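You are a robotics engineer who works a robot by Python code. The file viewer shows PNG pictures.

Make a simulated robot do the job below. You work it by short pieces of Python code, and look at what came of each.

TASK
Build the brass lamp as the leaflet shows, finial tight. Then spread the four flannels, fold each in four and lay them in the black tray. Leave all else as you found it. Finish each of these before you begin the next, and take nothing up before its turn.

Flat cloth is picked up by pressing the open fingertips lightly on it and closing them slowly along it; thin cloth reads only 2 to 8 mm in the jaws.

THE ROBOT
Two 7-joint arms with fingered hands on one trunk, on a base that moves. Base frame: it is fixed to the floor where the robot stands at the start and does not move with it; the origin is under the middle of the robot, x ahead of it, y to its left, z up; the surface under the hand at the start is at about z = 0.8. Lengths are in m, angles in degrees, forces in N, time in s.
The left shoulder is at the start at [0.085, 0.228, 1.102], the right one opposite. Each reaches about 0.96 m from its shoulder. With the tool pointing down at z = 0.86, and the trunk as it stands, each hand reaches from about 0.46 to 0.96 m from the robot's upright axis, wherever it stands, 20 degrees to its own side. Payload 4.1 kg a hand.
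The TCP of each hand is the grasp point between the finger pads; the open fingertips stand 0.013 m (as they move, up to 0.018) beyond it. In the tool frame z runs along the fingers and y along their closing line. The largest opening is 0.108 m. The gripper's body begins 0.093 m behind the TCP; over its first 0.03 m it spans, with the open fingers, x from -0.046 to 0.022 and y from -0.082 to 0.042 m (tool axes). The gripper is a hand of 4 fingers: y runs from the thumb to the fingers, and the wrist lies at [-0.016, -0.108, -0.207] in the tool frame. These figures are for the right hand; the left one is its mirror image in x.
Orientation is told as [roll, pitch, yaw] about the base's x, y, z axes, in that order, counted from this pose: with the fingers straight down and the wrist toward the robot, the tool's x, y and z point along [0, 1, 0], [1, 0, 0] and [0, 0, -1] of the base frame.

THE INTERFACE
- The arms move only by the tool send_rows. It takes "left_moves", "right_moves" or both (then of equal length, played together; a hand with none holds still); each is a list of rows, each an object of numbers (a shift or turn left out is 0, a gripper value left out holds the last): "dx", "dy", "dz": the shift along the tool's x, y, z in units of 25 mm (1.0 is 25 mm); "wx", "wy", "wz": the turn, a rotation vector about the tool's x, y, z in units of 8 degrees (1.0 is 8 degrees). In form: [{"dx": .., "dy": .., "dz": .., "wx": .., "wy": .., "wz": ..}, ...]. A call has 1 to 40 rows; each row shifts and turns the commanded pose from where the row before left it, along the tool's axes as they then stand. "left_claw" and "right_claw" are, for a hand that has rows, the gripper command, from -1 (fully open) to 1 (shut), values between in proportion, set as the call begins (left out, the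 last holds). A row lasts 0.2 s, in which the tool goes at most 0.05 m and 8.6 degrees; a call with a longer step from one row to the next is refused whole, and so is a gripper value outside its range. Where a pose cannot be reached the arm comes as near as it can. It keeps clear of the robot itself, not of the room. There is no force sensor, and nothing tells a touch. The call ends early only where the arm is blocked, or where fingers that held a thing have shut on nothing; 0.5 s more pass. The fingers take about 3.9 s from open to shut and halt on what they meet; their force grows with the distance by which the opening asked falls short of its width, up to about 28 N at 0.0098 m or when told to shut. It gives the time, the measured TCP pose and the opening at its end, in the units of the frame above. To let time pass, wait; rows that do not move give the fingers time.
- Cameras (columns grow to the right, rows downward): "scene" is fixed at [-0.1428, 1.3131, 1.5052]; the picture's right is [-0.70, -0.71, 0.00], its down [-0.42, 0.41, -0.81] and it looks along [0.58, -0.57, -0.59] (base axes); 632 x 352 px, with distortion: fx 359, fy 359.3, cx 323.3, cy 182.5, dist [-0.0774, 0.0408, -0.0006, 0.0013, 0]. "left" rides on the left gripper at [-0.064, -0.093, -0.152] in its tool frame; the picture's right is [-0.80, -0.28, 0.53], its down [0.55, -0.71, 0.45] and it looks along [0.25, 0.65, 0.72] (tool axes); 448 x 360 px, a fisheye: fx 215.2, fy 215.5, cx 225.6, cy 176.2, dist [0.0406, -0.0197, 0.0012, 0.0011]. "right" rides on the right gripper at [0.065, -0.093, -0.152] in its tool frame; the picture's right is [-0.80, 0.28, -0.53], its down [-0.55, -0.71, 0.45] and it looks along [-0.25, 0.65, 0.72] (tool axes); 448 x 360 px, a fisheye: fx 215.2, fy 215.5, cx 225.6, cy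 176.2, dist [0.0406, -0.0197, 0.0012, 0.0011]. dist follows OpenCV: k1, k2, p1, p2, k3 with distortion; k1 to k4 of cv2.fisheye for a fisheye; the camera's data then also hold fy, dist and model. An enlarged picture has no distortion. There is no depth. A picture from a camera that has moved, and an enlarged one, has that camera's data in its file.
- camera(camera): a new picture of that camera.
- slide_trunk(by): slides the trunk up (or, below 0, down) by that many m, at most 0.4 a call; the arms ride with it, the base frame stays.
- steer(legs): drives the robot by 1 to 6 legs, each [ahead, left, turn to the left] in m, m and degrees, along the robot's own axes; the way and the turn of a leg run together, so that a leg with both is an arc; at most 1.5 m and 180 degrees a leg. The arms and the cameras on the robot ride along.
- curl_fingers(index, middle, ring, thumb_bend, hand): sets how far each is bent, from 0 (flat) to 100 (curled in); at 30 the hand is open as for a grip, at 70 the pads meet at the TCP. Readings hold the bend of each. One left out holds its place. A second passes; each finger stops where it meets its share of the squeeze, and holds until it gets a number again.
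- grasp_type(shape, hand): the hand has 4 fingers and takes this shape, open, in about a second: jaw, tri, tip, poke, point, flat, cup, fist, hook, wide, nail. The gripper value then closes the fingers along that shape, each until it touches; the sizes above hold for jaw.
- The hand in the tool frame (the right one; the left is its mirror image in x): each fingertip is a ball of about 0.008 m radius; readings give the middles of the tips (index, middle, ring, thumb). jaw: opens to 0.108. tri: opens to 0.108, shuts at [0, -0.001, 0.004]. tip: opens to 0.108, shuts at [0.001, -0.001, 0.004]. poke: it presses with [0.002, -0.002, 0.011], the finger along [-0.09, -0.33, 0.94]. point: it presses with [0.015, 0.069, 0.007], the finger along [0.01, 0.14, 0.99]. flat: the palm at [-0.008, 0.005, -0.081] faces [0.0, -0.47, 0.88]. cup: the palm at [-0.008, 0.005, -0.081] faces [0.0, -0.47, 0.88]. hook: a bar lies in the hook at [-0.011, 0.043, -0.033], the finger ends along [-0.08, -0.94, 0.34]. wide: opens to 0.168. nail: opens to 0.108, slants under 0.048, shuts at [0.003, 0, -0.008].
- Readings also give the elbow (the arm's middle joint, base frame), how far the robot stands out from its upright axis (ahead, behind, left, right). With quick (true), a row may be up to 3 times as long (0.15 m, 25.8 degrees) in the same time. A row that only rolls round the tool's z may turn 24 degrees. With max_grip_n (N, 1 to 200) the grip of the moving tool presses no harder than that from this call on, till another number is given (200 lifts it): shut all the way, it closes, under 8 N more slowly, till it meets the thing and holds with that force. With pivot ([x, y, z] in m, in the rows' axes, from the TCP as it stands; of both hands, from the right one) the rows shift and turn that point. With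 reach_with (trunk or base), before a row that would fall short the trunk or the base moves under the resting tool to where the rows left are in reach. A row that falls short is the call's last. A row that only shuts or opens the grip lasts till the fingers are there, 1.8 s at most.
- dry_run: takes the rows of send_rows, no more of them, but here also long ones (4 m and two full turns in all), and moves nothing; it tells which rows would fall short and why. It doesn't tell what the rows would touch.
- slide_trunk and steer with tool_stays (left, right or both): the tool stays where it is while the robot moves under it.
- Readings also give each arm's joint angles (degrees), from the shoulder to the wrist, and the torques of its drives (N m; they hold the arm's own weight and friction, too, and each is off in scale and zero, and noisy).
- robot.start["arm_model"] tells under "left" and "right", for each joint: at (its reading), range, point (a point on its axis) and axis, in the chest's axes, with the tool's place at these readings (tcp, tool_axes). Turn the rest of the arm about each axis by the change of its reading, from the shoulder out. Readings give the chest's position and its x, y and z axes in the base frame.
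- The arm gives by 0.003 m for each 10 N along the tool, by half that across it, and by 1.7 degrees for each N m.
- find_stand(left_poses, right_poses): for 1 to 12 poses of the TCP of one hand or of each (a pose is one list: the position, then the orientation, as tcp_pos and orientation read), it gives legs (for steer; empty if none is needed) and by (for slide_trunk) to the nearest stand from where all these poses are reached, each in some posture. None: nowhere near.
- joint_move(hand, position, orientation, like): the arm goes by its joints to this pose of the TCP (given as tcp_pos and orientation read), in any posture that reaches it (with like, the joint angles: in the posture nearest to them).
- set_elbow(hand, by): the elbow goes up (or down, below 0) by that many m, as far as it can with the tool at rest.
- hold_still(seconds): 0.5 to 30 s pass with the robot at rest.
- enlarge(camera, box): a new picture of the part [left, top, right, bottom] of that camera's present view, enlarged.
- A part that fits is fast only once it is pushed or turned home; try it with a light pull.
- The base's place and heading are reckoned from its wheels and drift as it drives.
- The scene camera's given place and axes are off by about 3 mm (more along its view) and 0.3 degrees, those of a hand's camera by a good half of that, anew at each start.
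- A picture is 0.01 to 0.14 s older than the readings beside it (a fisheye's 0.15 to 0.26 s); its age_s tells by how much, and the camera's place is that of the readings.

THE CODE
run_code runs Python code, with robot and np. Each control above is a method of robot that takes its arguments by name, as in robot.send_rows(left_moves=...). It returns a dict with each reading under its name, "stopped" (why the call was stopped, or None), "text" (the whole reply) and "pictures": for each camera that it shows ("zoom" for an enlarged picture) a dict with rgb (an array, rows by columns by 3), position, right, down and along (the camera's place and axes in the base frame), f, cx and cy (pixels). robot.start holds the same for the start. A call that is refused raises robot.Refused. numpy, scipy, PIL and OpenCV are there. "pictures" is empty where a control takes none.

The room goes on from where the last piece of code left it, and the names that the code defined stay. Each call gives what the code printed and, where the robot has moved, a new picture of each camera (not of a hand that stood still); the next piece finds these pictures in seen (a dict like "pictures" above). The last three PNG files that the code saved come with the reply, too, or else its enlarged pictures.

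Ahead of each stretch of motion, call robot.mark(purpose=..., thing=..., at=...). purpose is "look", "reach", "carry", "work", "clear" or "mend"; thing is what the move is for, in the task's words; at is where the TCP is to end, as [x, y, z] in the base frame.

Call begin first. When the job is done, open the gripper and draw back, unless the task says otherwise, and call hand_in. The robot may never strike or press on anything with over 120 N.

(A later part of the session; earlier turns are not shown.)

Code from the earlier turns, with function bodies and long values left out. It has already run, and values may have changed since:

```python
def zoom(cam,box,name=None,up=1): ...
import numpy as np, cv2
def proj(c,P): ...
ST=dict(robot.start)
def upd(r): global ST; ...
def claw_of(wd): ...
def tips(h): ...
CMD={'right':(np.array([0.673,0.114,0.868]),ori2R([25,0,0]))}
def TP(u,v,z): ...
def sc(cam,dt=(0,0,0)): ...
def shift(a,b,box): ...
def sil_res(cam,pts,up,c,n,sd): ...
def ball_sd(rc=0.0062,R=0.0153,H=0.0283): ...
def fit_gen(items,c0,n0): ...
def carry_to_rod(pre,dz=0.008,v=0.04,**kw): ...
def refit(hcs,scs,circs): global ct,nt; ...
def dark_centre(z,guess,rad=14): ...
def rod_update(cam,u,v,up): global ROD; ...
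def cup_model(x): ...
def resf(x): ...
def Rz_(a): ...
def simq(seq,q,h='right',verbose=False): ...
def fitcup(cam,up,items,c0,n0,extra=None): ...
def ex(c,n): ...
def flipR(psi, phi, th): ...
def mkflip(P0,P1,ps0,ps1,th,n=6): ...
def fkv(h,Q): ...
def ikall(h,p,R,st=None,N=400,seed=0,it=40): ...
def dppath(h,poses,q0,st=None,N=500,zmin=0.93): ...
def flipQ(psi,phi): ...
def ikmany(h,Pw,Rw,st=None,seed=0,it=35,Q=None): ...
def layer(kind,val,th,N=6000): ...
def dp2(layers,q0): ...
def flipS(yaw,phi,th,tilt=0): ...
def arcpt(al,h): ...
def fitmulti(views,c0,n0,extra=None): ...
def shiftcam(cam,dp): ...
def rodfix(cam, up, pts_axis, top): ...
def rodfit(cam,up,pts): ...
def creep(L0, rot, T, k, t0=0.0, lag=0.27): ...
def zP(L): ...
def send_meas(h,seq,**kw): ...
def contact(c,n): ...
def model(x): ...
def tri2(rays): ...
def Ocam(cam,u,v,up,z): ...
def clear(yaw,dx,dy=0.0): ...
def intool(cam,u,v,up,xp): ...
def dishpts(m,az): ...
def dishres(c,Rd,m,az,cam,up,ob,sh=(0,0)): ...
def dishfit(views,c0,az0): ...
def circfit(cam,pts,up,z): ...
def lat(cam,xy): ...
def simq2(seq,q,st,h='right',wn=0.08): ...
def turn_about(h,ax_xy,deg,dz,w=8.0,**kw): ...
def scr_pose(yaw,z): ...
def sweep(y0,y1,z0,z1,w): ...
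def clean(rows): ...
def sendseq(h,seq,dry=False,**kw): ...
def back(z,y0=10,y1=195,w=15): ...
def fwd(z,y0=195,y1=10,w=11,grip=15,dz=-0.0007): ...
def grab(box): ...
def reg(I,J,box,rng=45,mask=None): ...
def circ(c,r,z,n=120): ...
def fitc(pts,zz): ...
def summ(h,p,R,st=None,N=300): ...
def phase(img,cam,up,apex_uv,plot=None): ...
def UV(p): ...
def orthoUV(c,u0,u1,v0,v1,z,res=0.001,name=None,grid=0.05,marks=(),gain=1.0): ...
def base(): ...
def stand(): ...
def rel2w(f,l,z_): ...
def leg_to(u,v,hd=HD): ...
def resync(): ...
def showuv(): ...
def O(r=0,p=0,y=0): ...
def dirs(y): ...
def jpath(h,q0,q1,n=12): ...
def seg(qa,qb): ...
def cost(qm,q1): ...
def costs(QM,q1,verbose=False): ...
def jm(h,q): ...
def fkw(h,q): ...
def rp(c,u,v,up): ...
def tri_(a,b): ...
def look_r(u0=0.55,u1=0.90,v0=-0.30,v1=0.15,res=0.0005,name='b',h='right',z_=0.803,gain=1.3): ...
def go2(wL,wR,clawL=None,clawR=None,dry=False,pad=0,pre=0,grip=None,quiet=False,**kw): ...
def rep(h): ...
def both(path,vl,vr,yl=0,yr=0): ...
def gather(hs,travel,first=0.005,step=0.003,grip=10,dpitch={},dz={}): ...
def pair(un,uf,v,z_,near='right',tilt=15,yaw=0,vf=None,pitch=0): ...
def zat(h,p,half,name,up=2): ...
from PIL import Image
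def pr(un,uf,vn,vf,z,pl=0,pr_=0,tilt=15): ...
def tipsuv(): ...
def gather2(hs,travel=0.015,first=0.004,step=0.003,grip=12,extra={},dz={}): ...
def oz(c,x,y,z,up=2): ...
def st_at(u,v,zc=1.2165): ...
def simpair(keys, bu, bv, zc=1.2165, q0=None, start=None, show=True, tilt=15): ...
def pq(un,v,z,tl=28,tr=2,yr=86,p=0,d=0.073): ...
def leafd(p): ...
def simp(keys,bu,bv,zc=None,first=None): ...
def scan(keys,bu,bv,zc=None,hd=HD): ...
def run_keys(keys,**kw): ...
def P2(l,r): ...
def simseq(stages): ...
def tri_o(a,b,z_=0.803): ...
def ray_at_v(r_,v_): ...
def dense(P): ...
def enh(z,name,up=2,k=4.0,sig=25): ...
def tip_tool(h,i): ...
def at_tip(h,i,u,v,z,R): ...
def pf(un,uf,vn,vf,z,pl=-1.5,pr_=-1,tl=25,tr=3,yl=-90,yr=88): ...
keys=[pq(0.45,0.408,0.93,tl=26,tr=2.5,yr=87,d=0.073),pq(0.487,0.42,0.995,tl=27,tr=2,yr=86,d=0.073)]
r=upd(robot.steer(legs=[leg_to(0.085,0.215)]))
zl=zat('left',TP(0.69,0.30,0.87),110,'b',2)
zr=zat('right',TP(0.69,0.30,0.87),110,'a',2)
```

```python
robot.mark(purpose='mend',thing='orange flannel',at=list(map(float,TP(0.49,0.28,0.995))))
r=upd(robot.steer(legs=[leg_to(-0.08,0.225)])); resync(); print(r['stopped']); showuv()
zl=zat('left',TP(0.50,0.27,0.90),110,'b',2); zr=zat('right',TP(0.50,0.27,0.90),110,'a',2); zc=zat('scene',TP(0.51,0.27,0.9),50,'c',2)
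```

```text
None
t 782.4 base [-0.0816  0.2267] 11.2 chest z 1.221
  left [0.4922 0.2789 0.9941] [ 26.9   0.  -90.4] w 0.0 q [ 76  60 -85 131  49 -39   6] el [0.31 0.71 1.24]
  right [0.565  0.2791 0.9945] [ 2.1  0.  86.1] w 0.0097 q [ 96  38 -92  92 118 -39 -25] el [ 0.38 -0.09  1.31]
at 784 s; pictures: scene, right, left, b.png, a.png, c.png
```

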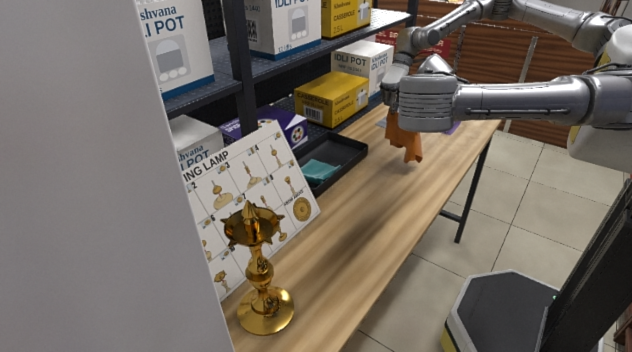

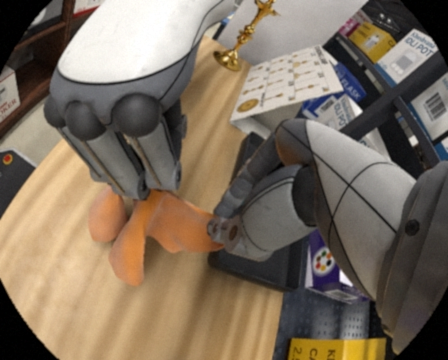

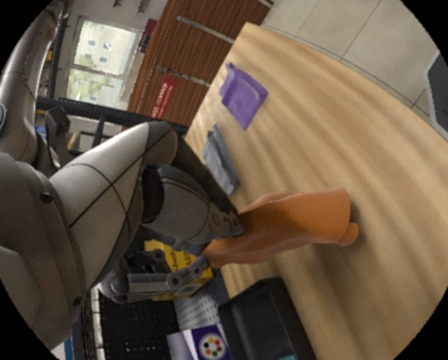

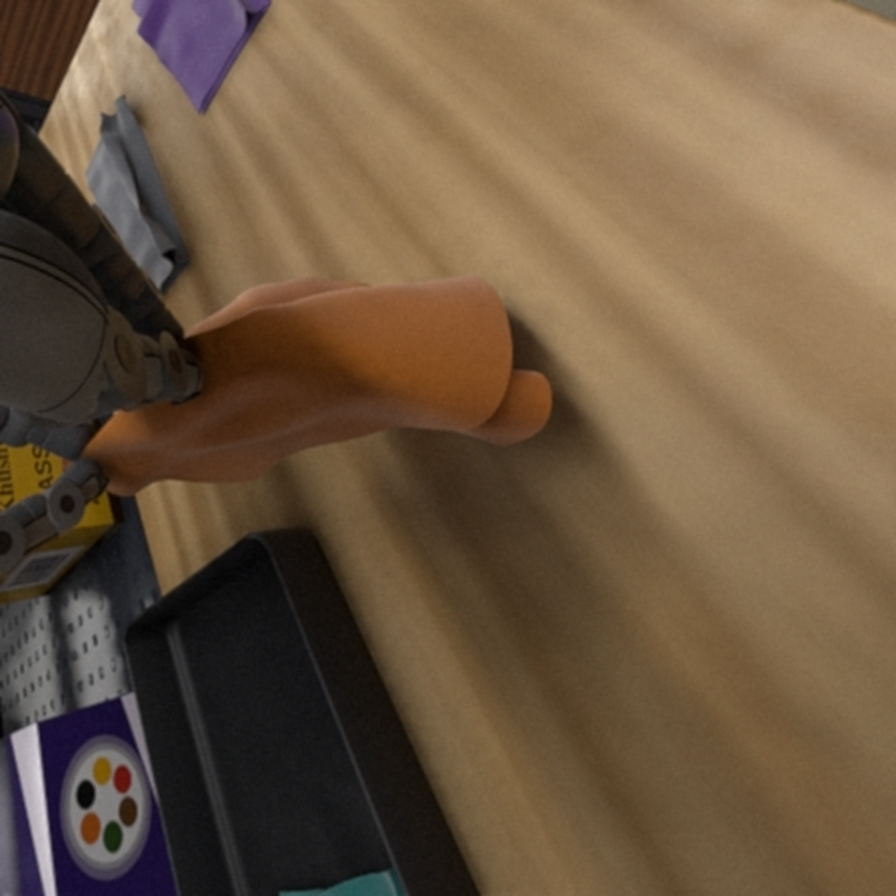

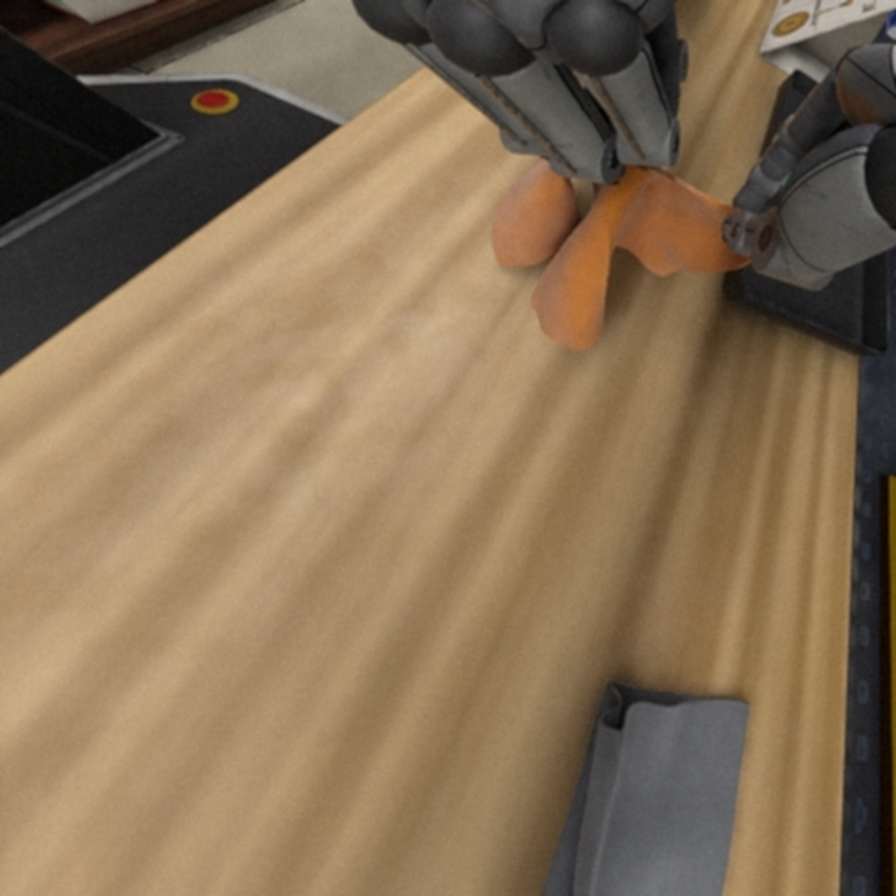

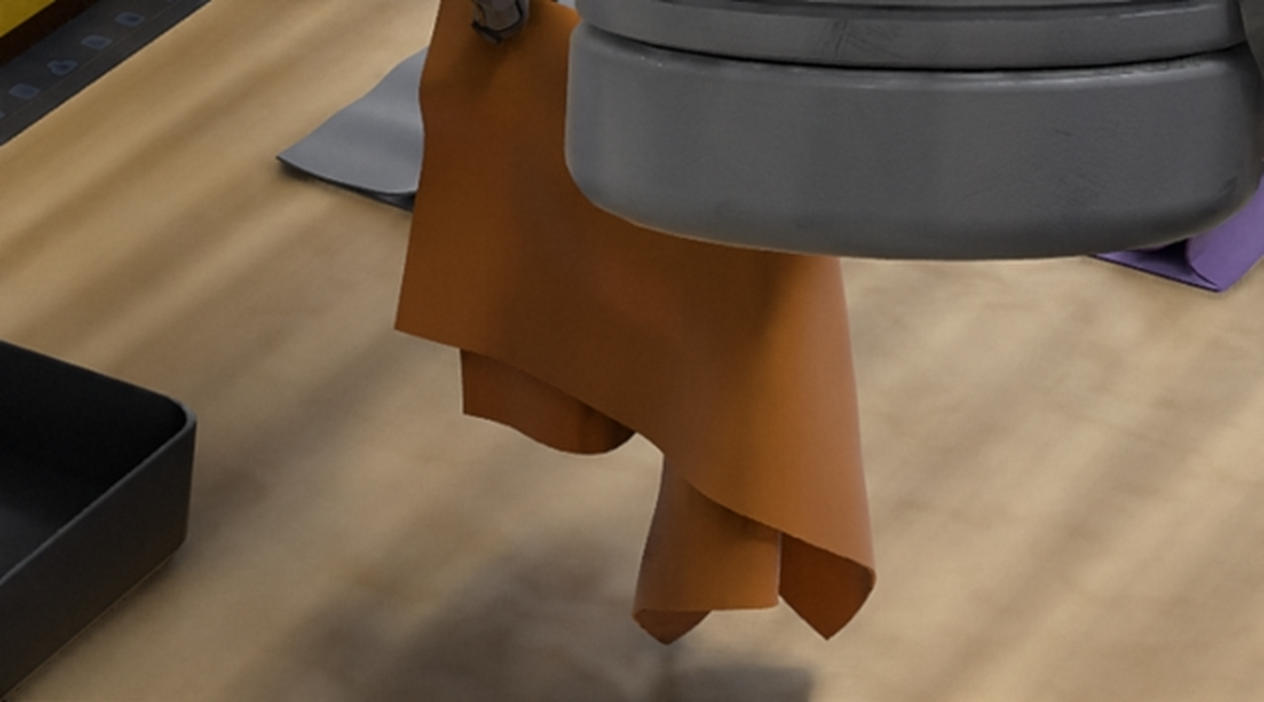

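```python
Lk=(TP(0.52,0.30,1.075),O(12,0,-75)); Rk=(TP(0.53,0.17,0.92),O(50,0,10))
simseq([(-0.0816,0.2267,[((TP(0.492,0.285,1.01),O(24,0,-88)),(TP(0.60,0.24,1.0),O(8,0,75))),(Lk,Rk),(Lk,(TP(0.52,0.28,0.895),O(58,0,0)))])])
```

```text
base -0.0816 0.2267
   left [0.492 0.285 1.01 ] e 0.000 m 13 q [ 78.  62. -85. 131.  56. -39.   5.] el [0.3  0.71 1.26] wr [0.42 0.39 1.21]
   left [0.52  0.3   1.075] e 0.000 m 14 q [ 86.  62. -78. 123.  81. -46.   6.] el [0.3 0.7 1.3] wr [0.47 0.4  1.28]
   left [0.52  0.3   1.075] e 0.000 m 21 q [ 85.  62. -77. 123.  81. -47.   6.] el [0.31 0.7  1.3 ] wr [0.47 0.4  1.28]
   right [0.6  0.24 1.  ] e 0.000 m 48 q [ 86.  39. -79.  84. 112. -50. -18.] el [ 0.38 -0.12  1.26] wr [0.62 0.12 1.2 ]
   right [0.53 0.17 0.92] e 0.000 m 29 q [ 38.  51. -56. 115.  46. -31.  80.] el [ 0.23 -0.27  1.04] wr [ 0.45 -0.02  1.04]
   right [0.52  0.28  0.895] e 0.000 m 29 q [ 26.  27. -49. 110.  19. -41.  90.] el [ 0.19 -0.15  0.92] wr [0.41 0.1  0.99]
at 784 s; pictures: none, as the robot has not moved
```

```python
robot.mark(purpose='mend',thing='orange flannel',at=list(map(float,Rk[0])))
r=upd(robot.send_rows(right_moves=[{}],right_claw=claw_of(0.025)))
wl=[(TP(0.492,0.287,1.015),O(24,0,-88)),Lk]; wr=[(TP(0.60,0.245,1.015),O(8,0,75)),(TP(0.575,0.17,0.97),O(28,0,42)),Rk]
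if go2(wl,wr,dry=True,v=0.03,w=8):
    go2(wl,wr,v=0.03,w=8,clawR=claw_of(0.045))
    r=upd(robot.hold_still(seconds=0.5))
    zr=zat('right',TP(0.52,0.30,0.95),110,'a',2); zc=zat('scene',TP(0.52,0.30,0.95),50,'c',2); zl=zat('left',TP(0.52,0.30,0.93),70,'b',1.5)
```

```text
13 rows: every row is in reach
t 788.9 left [0.5201 0.2989 1.0752] [ 12.2  -0.2 -74.9] err [ 0.1 -1.1  0.2] w 0.0 tq [20.41, 7.47, 10.59, -0.64] el [0.3  0.7  1.32]
     tip y [0.0068, -0.004, -0.0043, -0.0089] z [1.07   1.1386 1.1507 1.0711]
t 788.9 right [0.5291 0.1697 0.92  ] [50.2  0.  10. ] err [-0.9 -0.3  0. ] w 0.0426 tq [20.6, 5.12, 8.02, -2.42] el [ 0.34 -0.19  1.32]
     tip y [0.0303, -0.0042, -0.0075, -0.0306] z [0.9171 0.9452 0.9382 0.9158]
at 791 s; pictures: scene, right, left, a.png, c.png, b.png
```

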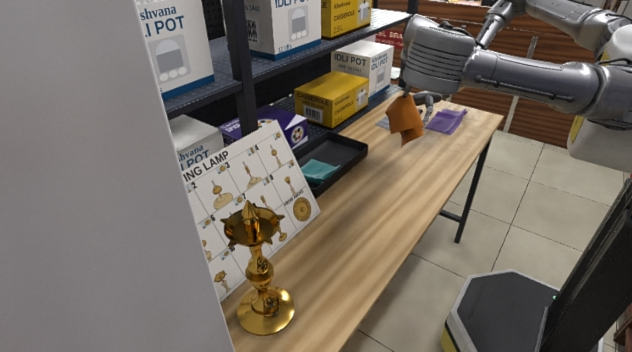

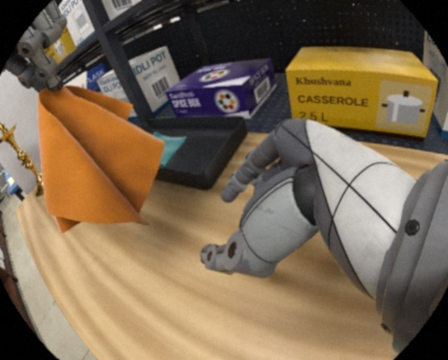

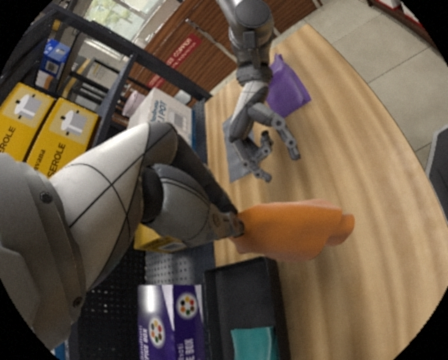

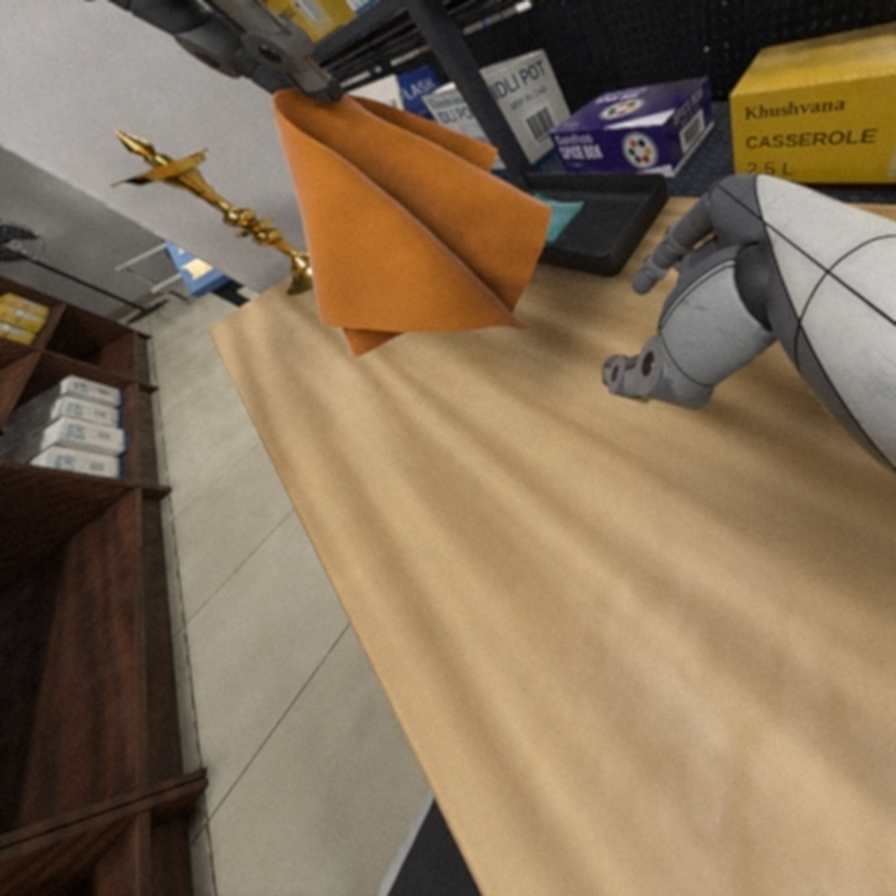

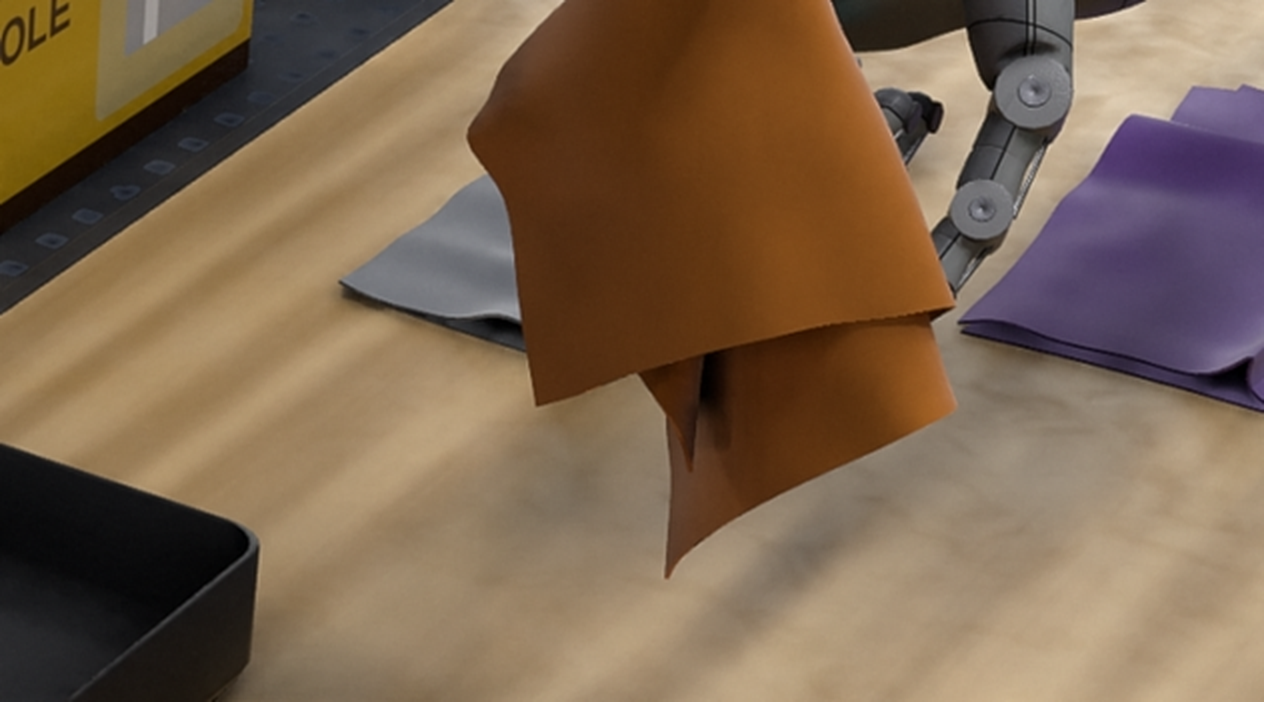

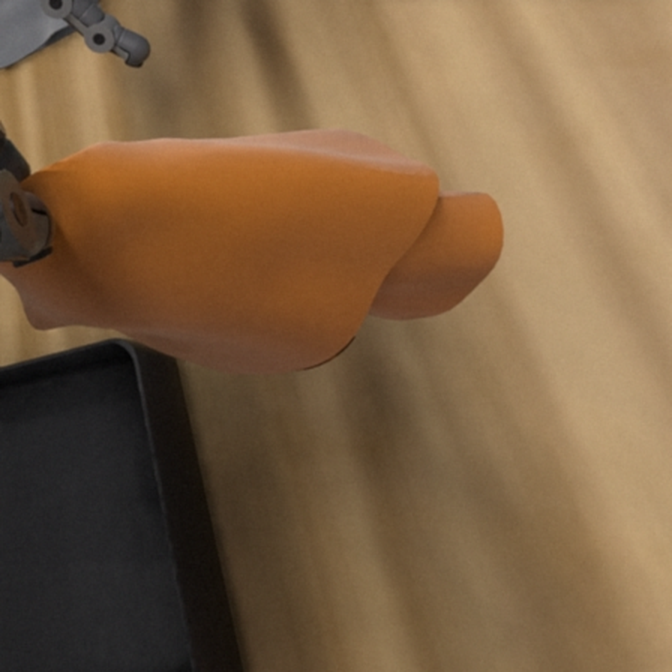

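```python
s=sc(zc); th=tips('right')[3]; print('thumb proj',proj(s,[th])[0]*2)
s=sc(zc,dt=tuple(TP(0.005,0.004,0.004))); print('thumb proj corr',proj(s,[th])[0]*2)
for a in ((522,327),(355,357),(550,210),(497,150),(323,324)):
    print(a,[(b,np.round(tri_(rp(zr,*a,2),rp(s,*b,2))[0],3).tolist(),float(tri_(rp(zr,*a,2),rp(s,*b,2))[1])) for b in ((667,578),(690,470),(537,405),(956,410),(955,308),(470,135)) if tri_(rp(zr,*a,2),rp(s,*b,2))[1]<12])
zr2=zoom('right',[95,165,175,245],'a',2); zc2=zoom('scene',[388,118,432,150],'c',2)
```

```text
thumb proj [894.0732 308.0435]
thumb proj corr [913.4642 319.8742]
(522, 327) [((667, 578), [0.513, 0.289, 0.883], 0.0), ((690, 470), [0.513, 0.269, 0.904], 6.6), ((955, 308), [0.481, 0.208, 0.949], 9.0)]
(355, 357) [((956, 410), [0.438, 0.294, 0.962], 0.3), ((955, 308), [0.446, 0.269, 0.976], 6.4)]
(550, 210) []
(497, 150) [((470, 135), [0.587, 0.296, 1.004], 4.1)]
(323, 324) [((956, 410), [0.437, 0.317, 0.976], 6.2), ((955, 308), [0.444, 0.29, 0.988], 0.6)]
at 791 s; pictures: a.png, c.png
```

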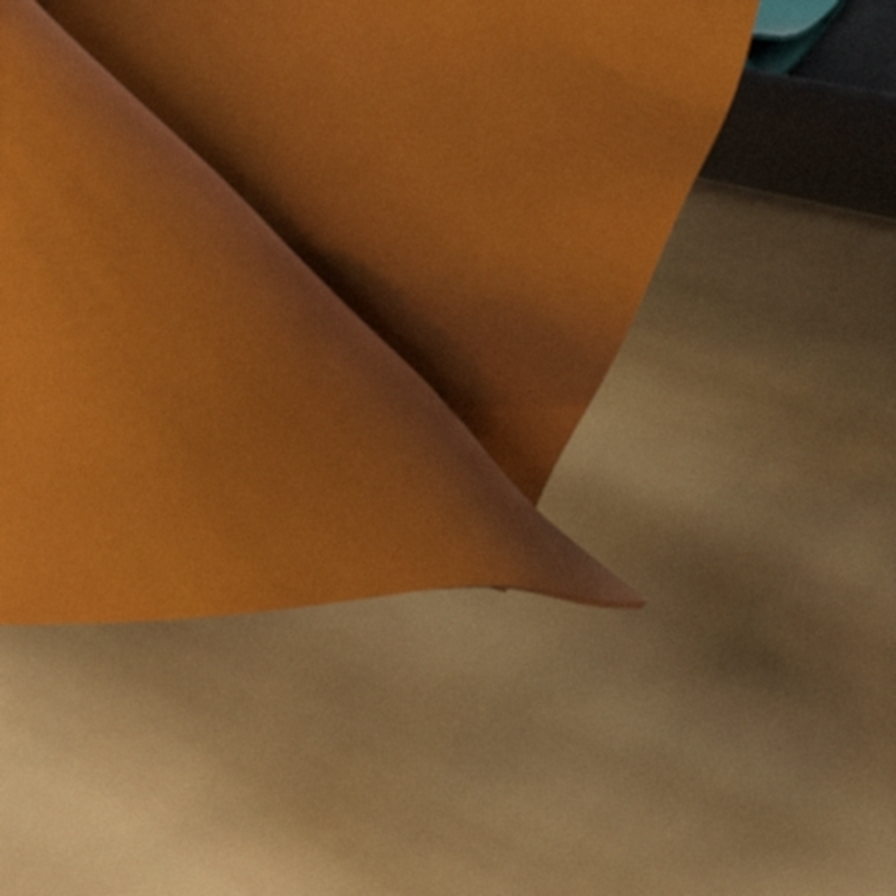

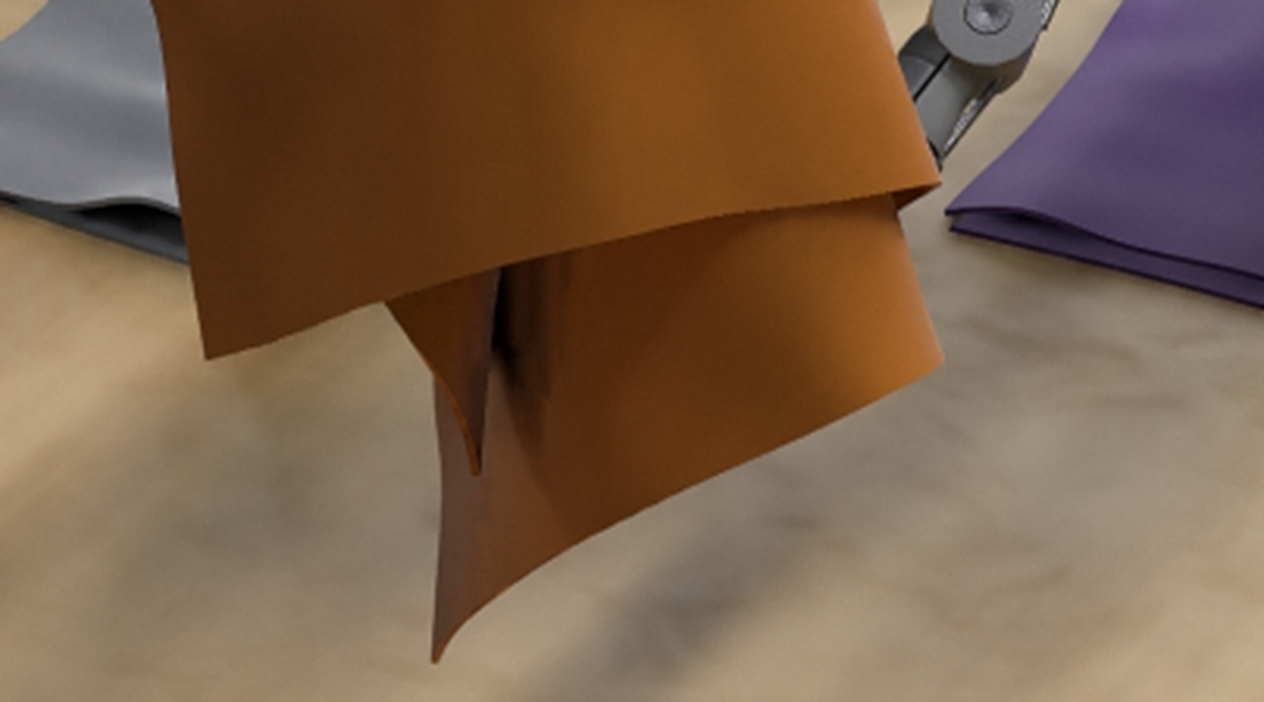

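```python
def at_pinch(h,u,v,z,R): return (TP(u,v,z)-R@np.array([0.0,-0.002,0.004]),R)
Rg=O(55,0,5); Pg=at_pinch('right',0.514,0.288,0.895,Rg)
robot.mark(purpose='mend',thing='orange flannel',at=list(map(float,Pg[0])))
go2(None,[(Pg[0]+TP(0,-0.04,-0.002),Rg),Pg],v=0.015,blend=0.015); tipsuv()
zr=zat('right',TP(0.514,0.288,0.90),55,'a',2); zc=zat('scene',TP(0.514,0.288,0.90),22,'c',2)
```

```text
t 793.2 right [0.5162 0.2847 0.8972] [55.   0.   4.7] err [-0.1 -0.2 -0.1] w 0.0426 tq [22.0, 6.09, 7.79, -1.81] el [ 0.39 -0.09  1.28]
     tip y [0.0303, -0.0042, -0.0075, -0.0306] z [0.8947 0.9185 0.91   0.893 ]
left index [0.5215 0.293  1.0701] thumb [0.5176 0.3082 1.0712]
right index [0.546  0.2917 0.8947] thumb [0.4856 0.2825 0.893 ]
at 794 s; pictures: scene, right, a.png, c.png
```

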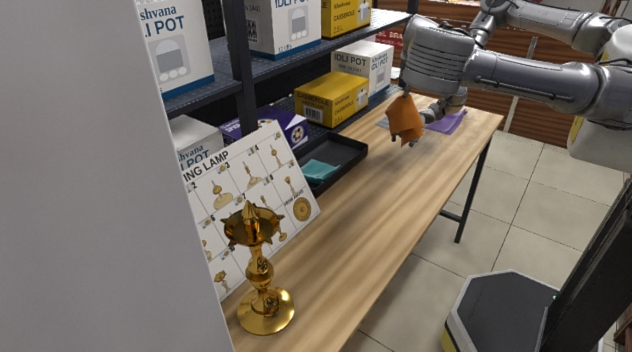

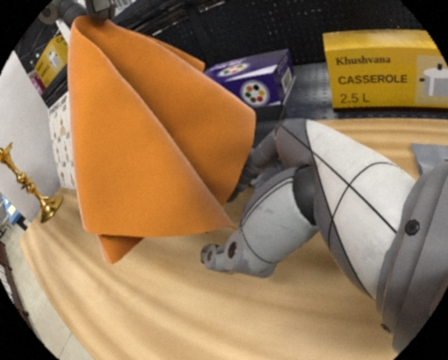

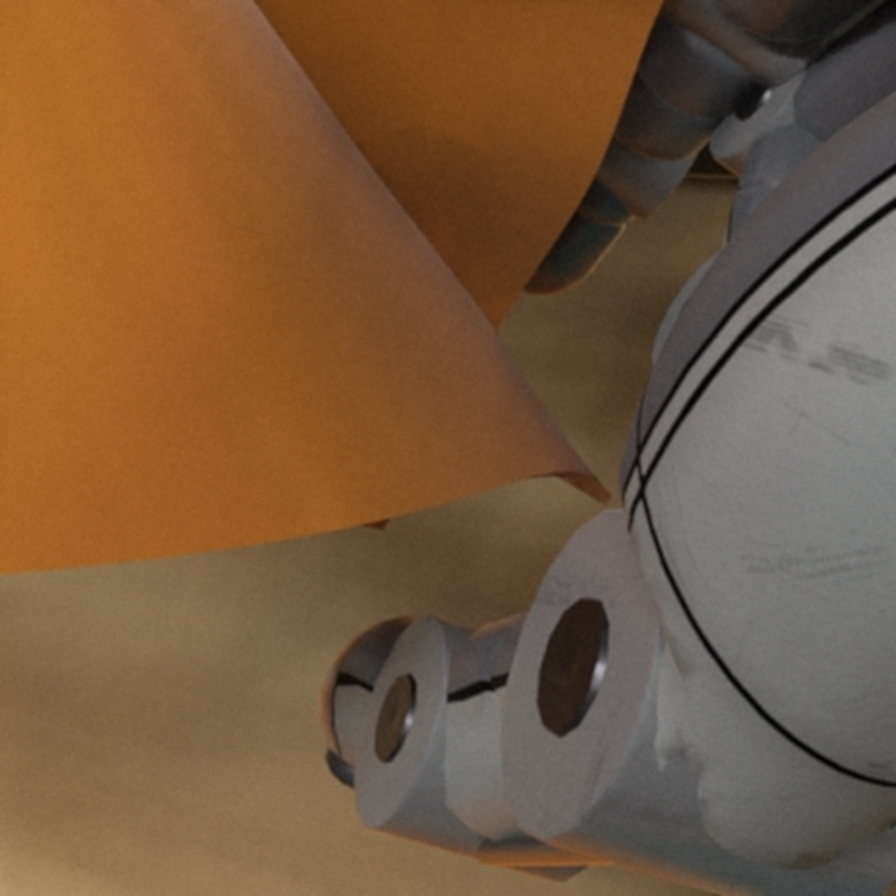

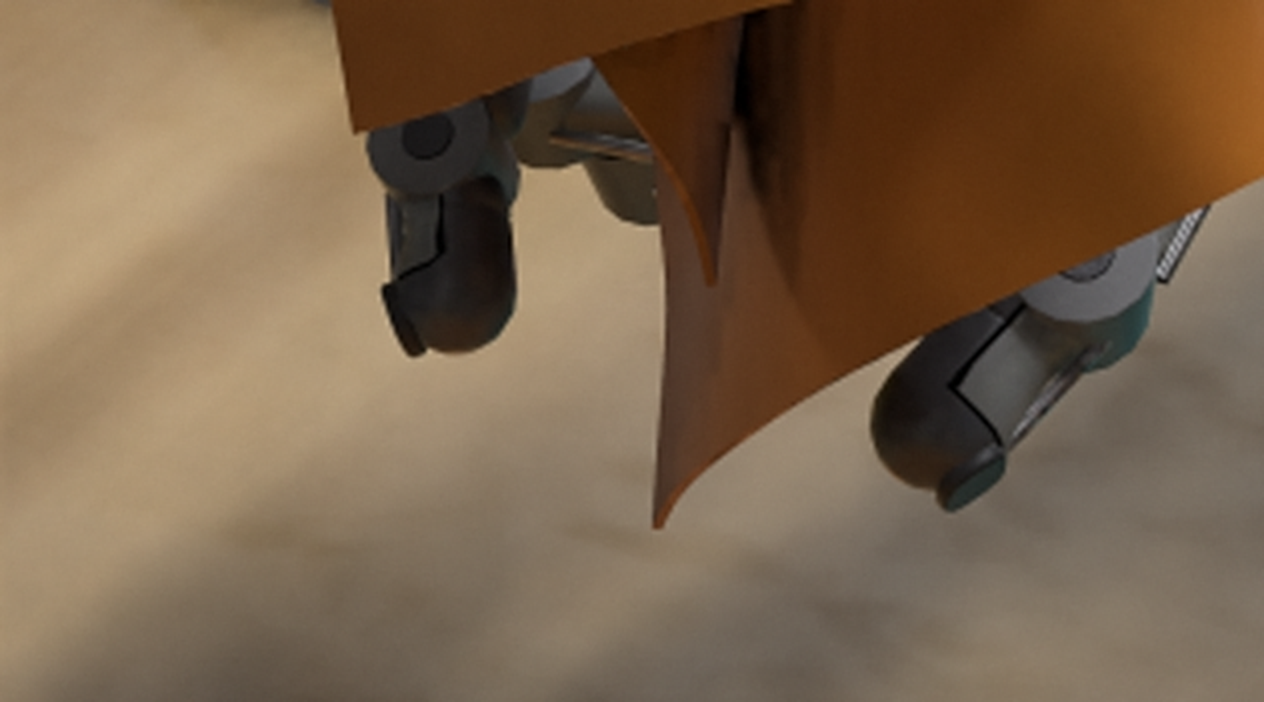

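```python
s=sc(zc); t=tips('right'); pi,pt=proj(s,[t[0],t[3]])*2; off=(np.array([452,295])-pi+np.array([933,428])-pt)/2; print(np.array([452,295])-pi,np.array([933,428])-pt)
print('corner',tri_(rp(zr,610,500,2),rp(s,658-off[0],527-off[1],2)),'second',tri_(rp(zr,385,527,2),rp(s,712-off[0],285-off[1],2)))
E1=dense([(658,527),(700,468),(760,425),(840,378),(920,338)])-off
for x,y in ((560,474),(500,486),(420,510),(330,538)):
    print('edge1',min((tri_(rp(s,a,b,2),rp(zr,x,y,2)) for a,b in E1),key=lambda t:t[1]))
E2=dense([(658,527),(661,430),(664,330),(660,230),(655,150)])-off
for x,y in ((575,450),(535,390),(497,335)):
    print('edge2',min((tri_(rp(s,a,b,2),rp(zr,x,y,2)) for a,b in E2),key=lambda t:t[1]))
```

```text
[ 77.5534 -48.455 ] [ 76.4846 -42.4774]
corner (array([0.5215, 0.2824, 0.8685]), np.float64(2.8)) second (array([0.5062, 0.2912, 0.904 ]), np.float64(7.4))
edge1 (array([0.5173, 0.2841, 0.8791]), np.float64(3.5))
edge1 (array([0.5138, 0.2896, 0.8827]), np.float64(2.4))
edge1 (array([0.5093, 0.2975, 0.8858]), np.float64(0.6))
edge1 (array([0.4987, 0.2989, 0.8979]), np.float64(0.1))
edge2 (array([0.5215, 0.2809, 0.8853]), np.float64(0.1))
edge2 (array([0.5221, 0.2824, 0.8963]), np.float64(0.1))
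edge2 (array([0.5229, 0.2842, 0.9051]), np.float64(0.2))
at 794 s; pictures: none, as the robot has not moved
```

```python
print(tri_(rp(zr,610,500,2),rp(zr2,645,604,2)), 'second',tri_(rp(zr,385,527,2),rp(zr2,503,590,2)))
print('tips in right zoom',proj(zr,[t[0],t[3]])*2, UV(zr['position']))
for z in (0.87,0.88,0.89): print(z,oz(zr,610,500,z),oz(s,658-off[0],527-off[1],z))
print(zc['rgb'].shape,zc['f'],zc['cx'],zc['cy'])
```

```text
(array([0.5095, 0.2684, 0.8949]), np.float64(0.5)) second (array([0.5067, 0.3007, 0.8868]), np.float64(0.1))
tips in right zoom [[541.0574 238.4793]
 [422.4723 693.0653]] [0.4309 0.1899 1.037 ]
0.87 [0.5239 0.2825 0.87  ] [0.5171 0.287  0.87  ]
0.88 [0.5183 0.277  0.88  ] [0.5104 0.303  0.88  ]
0.89 [0.5127 0.2714 0.89  ] [0.5037 0.3191 0.89  ]
(351, 632, 3) 5100.4 -778.5 753.4
at 794 s; pictures: none, as the robot has not moved
```

```python
Rg=O(55,0,-20); Pg=at_pinch('right',0.5095,0.270,0.9075,Rg)
if go2(None,[Pg],dry=True,v=0.01,w=7):
    go2(None,[Pg],v=0.01,w=7); tipsuv()
    zr3=zat('right',TP(0.51,0.27,0.905),45,'b',1.5)
    r=upd(robot.send_rows(right_moves=[{}]*2,right_claw=1,max_grip_n=16)); rep('right'); tipsuv()
    zr=zat('right',TP(0.51,0.27,0.905),55,'a',2); zc=zat('scene',TP(0.514,0.28,0.905),22,'c',2)
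```

```text
5 rows: right hand would fall short: row 3, 4, 5 (row 3: joint 3, 5 at its end (1 is at the shoulder); short by 0.005 m and 5.0 degrees; another posture of the arm reaches the last pose; with reach_with the robot looks for a place from which the rows are in reach)
at 794 s; pictures: scene
```

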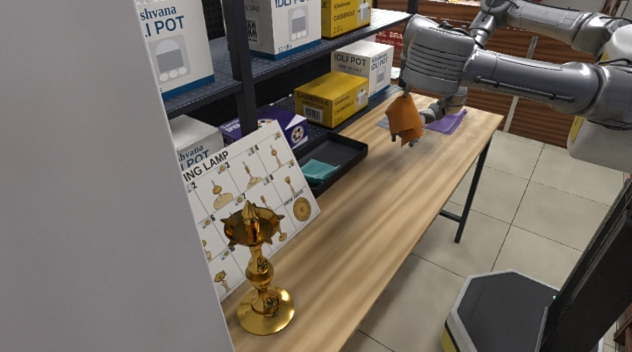

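```python
showuv()
for y in (-10,-5,0):
    go2(None,[at_pinch('right',0.5095,0.270,0.9075,O(55,0,y))],dry=True,v=0.01,w=7)
Q,P,mg=ikall('right',*CMD['right'],st=stand(),N=300)
o_=np.argsort(P[:,3,2])
for i in o_[::max(1,len(o_)//25)]: print(np.round(Q[i]),np.round(UV(P[i,3]),2),round(mg[i]))
```

```text
t 793.2 base [-0.0815  0.2267] 11.2 chest z 1.2214
  left [0.52   0.2997 1.0753] [ 12.2  -0.2 -74.9] w 0.0 q [ 90  63 -82 124  80 -44   8] el [0.3  0.7  1.32]
  right [0.5162 0.2847 0.8972] [55.   0.   4.7] w 0.0426 q [  94   36 -119  111  159   38   15] el [ 0.39 -0.09  1.28]
4 rows: right hand would fall short: row 4 (row 4: joint 3, 5 at its end (1 is at the shoulder); short by 0.004 m and 2.0 degrees; another posture of the arm reaches the last pose; with reach_with the robot looks for a place from which the rows are in reach)
4 rows: every row is in reach
4 rows: every row is in reach
[ 15.  -2. -19. 111.  29. -67.  44.] [0.12 0.02 0.86] 21
[  16.   -2.   -3.   97. -138.   66. -157.] [0.14 0.01 0.86] 15
[  15.  -12.    6.   98. -143.   72. -167.] [0.12 0.07 0.87] 5
[  15.  -16.   10.   98. -145.   75. -171.] [0.12 0.09 0.87] 1
[  15.  -16.   10.   98. -145.   75. -171.] [0.12 0.09 0.87] 1
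[ 15. -21.  -3. 110.  23. -79.  24.] [0.11 0.13 0.88] 2
[ 15. -22.  -2. 110.  22. -79.  24.] [0.11 0.14 0.89] 1
[ 15. -22.  -2. 110.  22. -79.  24.] [0.11 0.14 0.89] 1
[ 15. -22.  -2. 110.  22. -79.  24.] [0.11 0.14 0.89] 1
[ 24.  22. -42. 111.  29. -48.  74.] [ 0.18 -0.12  0.9 ] 33
[ 29.  29. -50. 111.  26. -42.  85.] [ 0.21 -0.16  0.93] 33
[ 33.  32. -56. 111.  23. -38.  93.] [ 0.23 -0.18  0.95] 33
[  37.   35.  -45.   97. -128.   34. -114.] [ 0.25 -0.19  0.98] 36
[  41.   38.  -51.   97. -130.   30. -107.] [ 0.27 -0.2   1.01] 34
[ 48.  42. -78. 107.   2. -27. 130.] [ 0.29 -0.21  1.04] 37
[  50.   42.  -63.   98. -136.   25.  -90.] [ 0.3  -0.21  1.06] 28
[  53.   43.  -66.   99. -139.   24.  -85.] [ 0.31 -0.21  1.08] 25
[ 59.  45. -92. 103. -16. -23. 158.] [ 0.32 -0.21  1.1 ] 14
[ 64.  45. -97. 102. -25. -22. 171.] [ 0.33 -0.2   1.12] 1
[  63.   45.  -78.  101. -154.   22.  -60.] [ 0.33 -0.2   1.13] 10
[  67.   45.  -83.  103. -161.   23.  -49.] [ 0.34 -0.19  1.15] 3
[  68.   45.  -84.  103. -163.   23.  -46.] [ 0.35 -0.19  1.16] 1
[  68.   45.  -84.  103. -163.   23.  -46.] [ 0.35 -0.19  1.16] 1
[  71.   44. -106.   99.  -37.  -23. -171.] [ 0.35 -0.19  1.16] 1
[  71.   44. -106.   99.  -37.  -23. -171.] [ 0.35 -0.19  1.16] 1
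[  80.   42. -117.   98.  -46.  -26. -152.] [ 0.37 -0.16  1.21] 20
[  90.   38. -113.  110.  163.   34.    7.] [ 0.38 -0.12  1.26] 1
[  99.   30. -143.   96.  -53.  -41. -122.] [ 0.39 -0.06  1.3 ] 4
[ 100.   29. -129.  111.  153.   44.   30.] [ 0.39 -0.04  1.31] 11
at 794 s; pictures: scene
```

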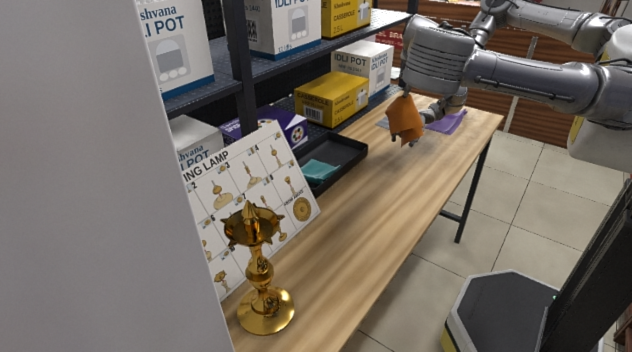

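```python
Rg=O(55,0,-4); Pg=at_pinch('right',0.5095,0.270,0.9075,Rg)
go2(None,[Pg],v=0.01,w=7); tipsuv()
zr3=zat('right',TP(0.51,0.27,0.905),45,'b',1.5)
r=upd(robot.send_rows(right_moves=[{}]*2,right_claw=1,max_grip_n=16)); rep('right'); tipsuv()
zr=zat('right',TP(0.51,0.27,0.905),55,'a',2); zc=zat('scene',TP(0.514,0.28,0.905),22,'c',2)
```

```text
t 795.2 right [0.5113 0.2662 0.9104] [55.2  0.1 -4.2] err [-0.  -0.4  0.6] w 0.0426 tq [21.42, 5.34, 6.02, -2.14] el [ 0.39 -0.04  1.33]
     tip y [0.0303, -0.0042, -0.0075, -0.0306] z [0.9078 0.9315 0.923  0.9063]
left index [0.5216 0.2929 1.0699] thumb [0.5177 0.3081 1.071 ]
right index [0.5418 0.2685 0.9078] thumb [0.4808 0.2687 0.9063]
t 799.9 right [0.5109 0.2667 0.9104] [55.1  0.1 -4.2] err [-0.3  0.1  0.6] w 0.0 tq [20.81, 5.2, 5.81, -2.16] el [ 0.39 -0.04  1.33]
     tip y [0.0033, -0.0034, -0.0067, -0.0098] z [0.9104 0.9367 0.927  0.9092]
left index [0.5215 0.2932 1.07  ] thumb [0.5175 0.3084 1.0711]
right index [0.5146 0.2715 0.9104] thumb [0.5014 0.2708 0.9092]
at 800 s; pictures: scene, right, b.png, a.png, c.png
```

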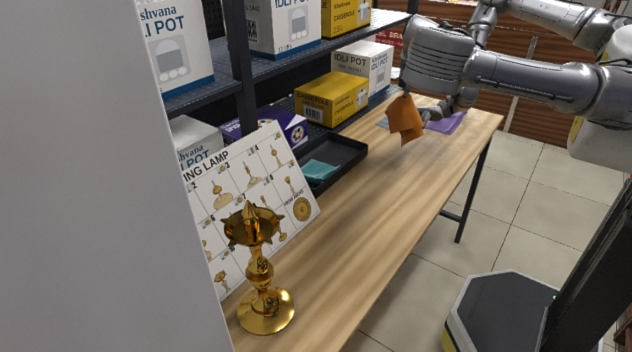

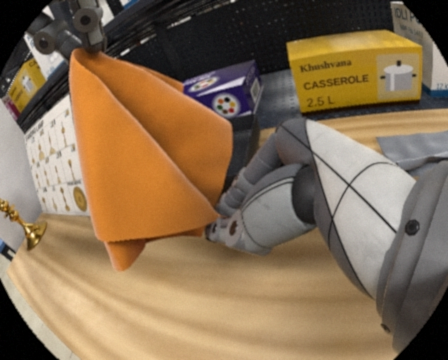

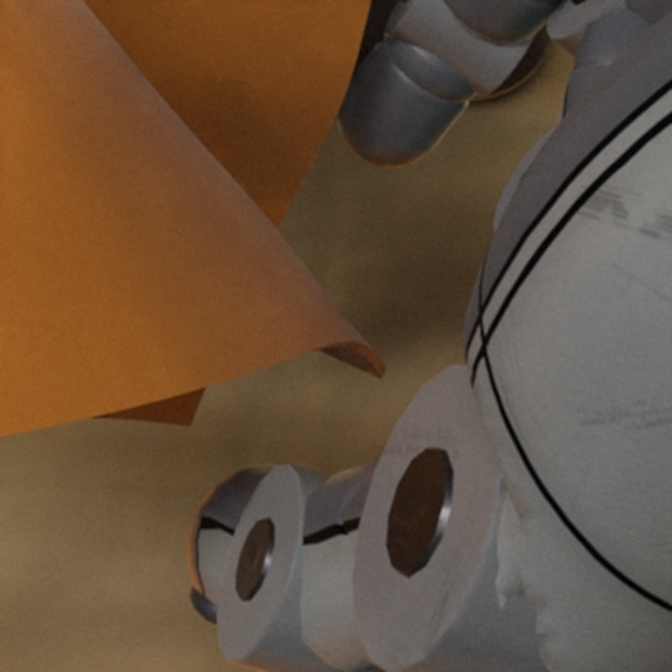

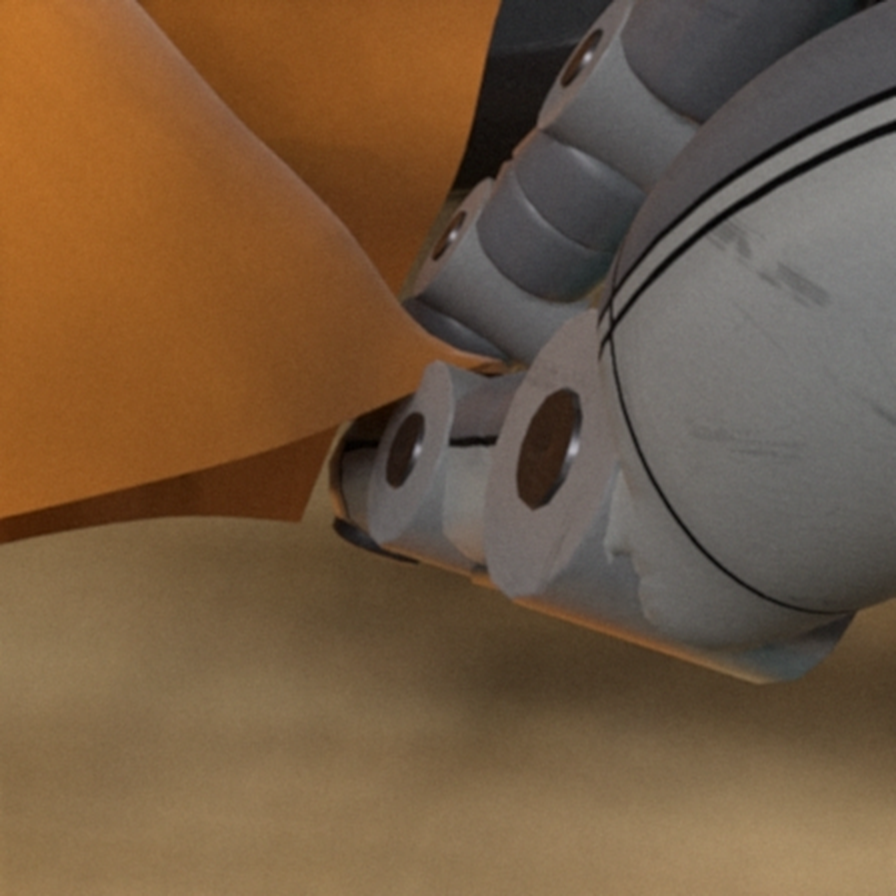

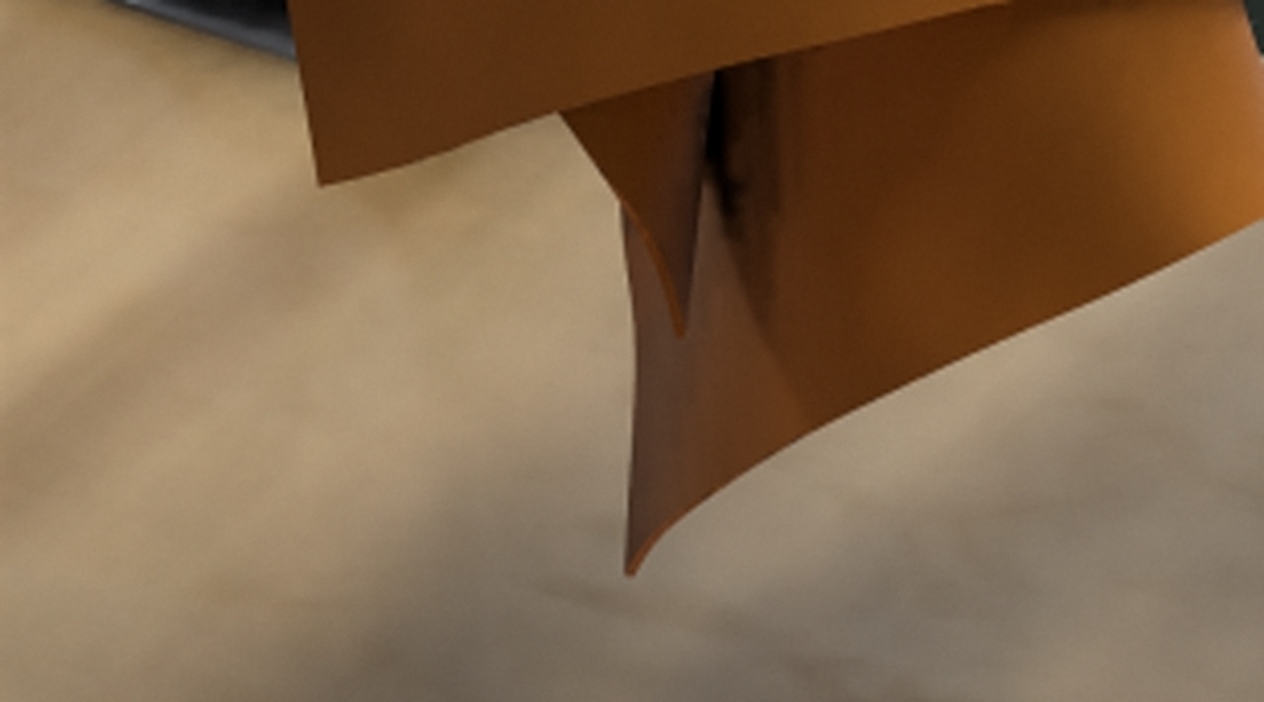

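```python
robot.mark(purpose='mend',thing='orange flannel',at=list(map(float,TP(0.53,0.20,1.15))))
wr=[(TP(0.515,0.215,0.96),O(48,0,8)),(TP(0.52,0.19,1.04),O(33,0,28)),(TP(0.525,0.195,1.13),O(18,0,48))]
wl=[(TP(0.52,0.305,1.08),O(10,0,-72)),(TP(0.52,0.325,1.09),O(6,0,-66)),(TP(0.52,0.335,1.10),O(3,0,-60))]
if go2(wl,wr,dry=True,v=0.025,w=7):
    go2(wl,wr,v=0.025,w=7); showuv()
    zc=zat('scene',TP(0.52,0.26,1.02),60,'c',2)
```

```text
12 rows: every row is in reach
t 804.0 left [0.5202 0.3347 1.1006] [  3.2  -0.2 -60.1] err [ 0.2 -0.3  0.6] w 0.0 tq [18.97, 5.94, 10.19, -1.54] el [0.28 0.72 1.34]
     tip y [0.0068, -0.004, -0.0043, -0.0089] z [1.0956 1.164  1.1735 1.0966]
t 804.0 right [0.5244 0.1952 1.1294] [18.   0.1 47.9] err [-0.6  0.2 -0.6] w 0.0 tq [20.1, 3.12, 8.98, -5.98] el [ 0.29 -0.18  1.45]
     tip y [0.0033, -0.0027, -0.0038, -0.0098] z [1.1263 1.1873 1.1882 1.1264]
t 804.0 base [-0.0815  0.2267] 11.2 chest z 1.2212
  left [0.5202 0.3347 1.1006] [  3.2  -0.2 -60.1] w 0.0 q [ 92  68 -81 124  87 -46  19] el [0.28 0.72 1.34]
  right [0.5244 0.1952 1.1294] [18.   0.1 47.9] w 0.0 q [ 118   57 -109  112  125  -26   17] el [ 0.29 -0.18  1.45]
at 804 s; pictures: scene, right, left, c.png
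```

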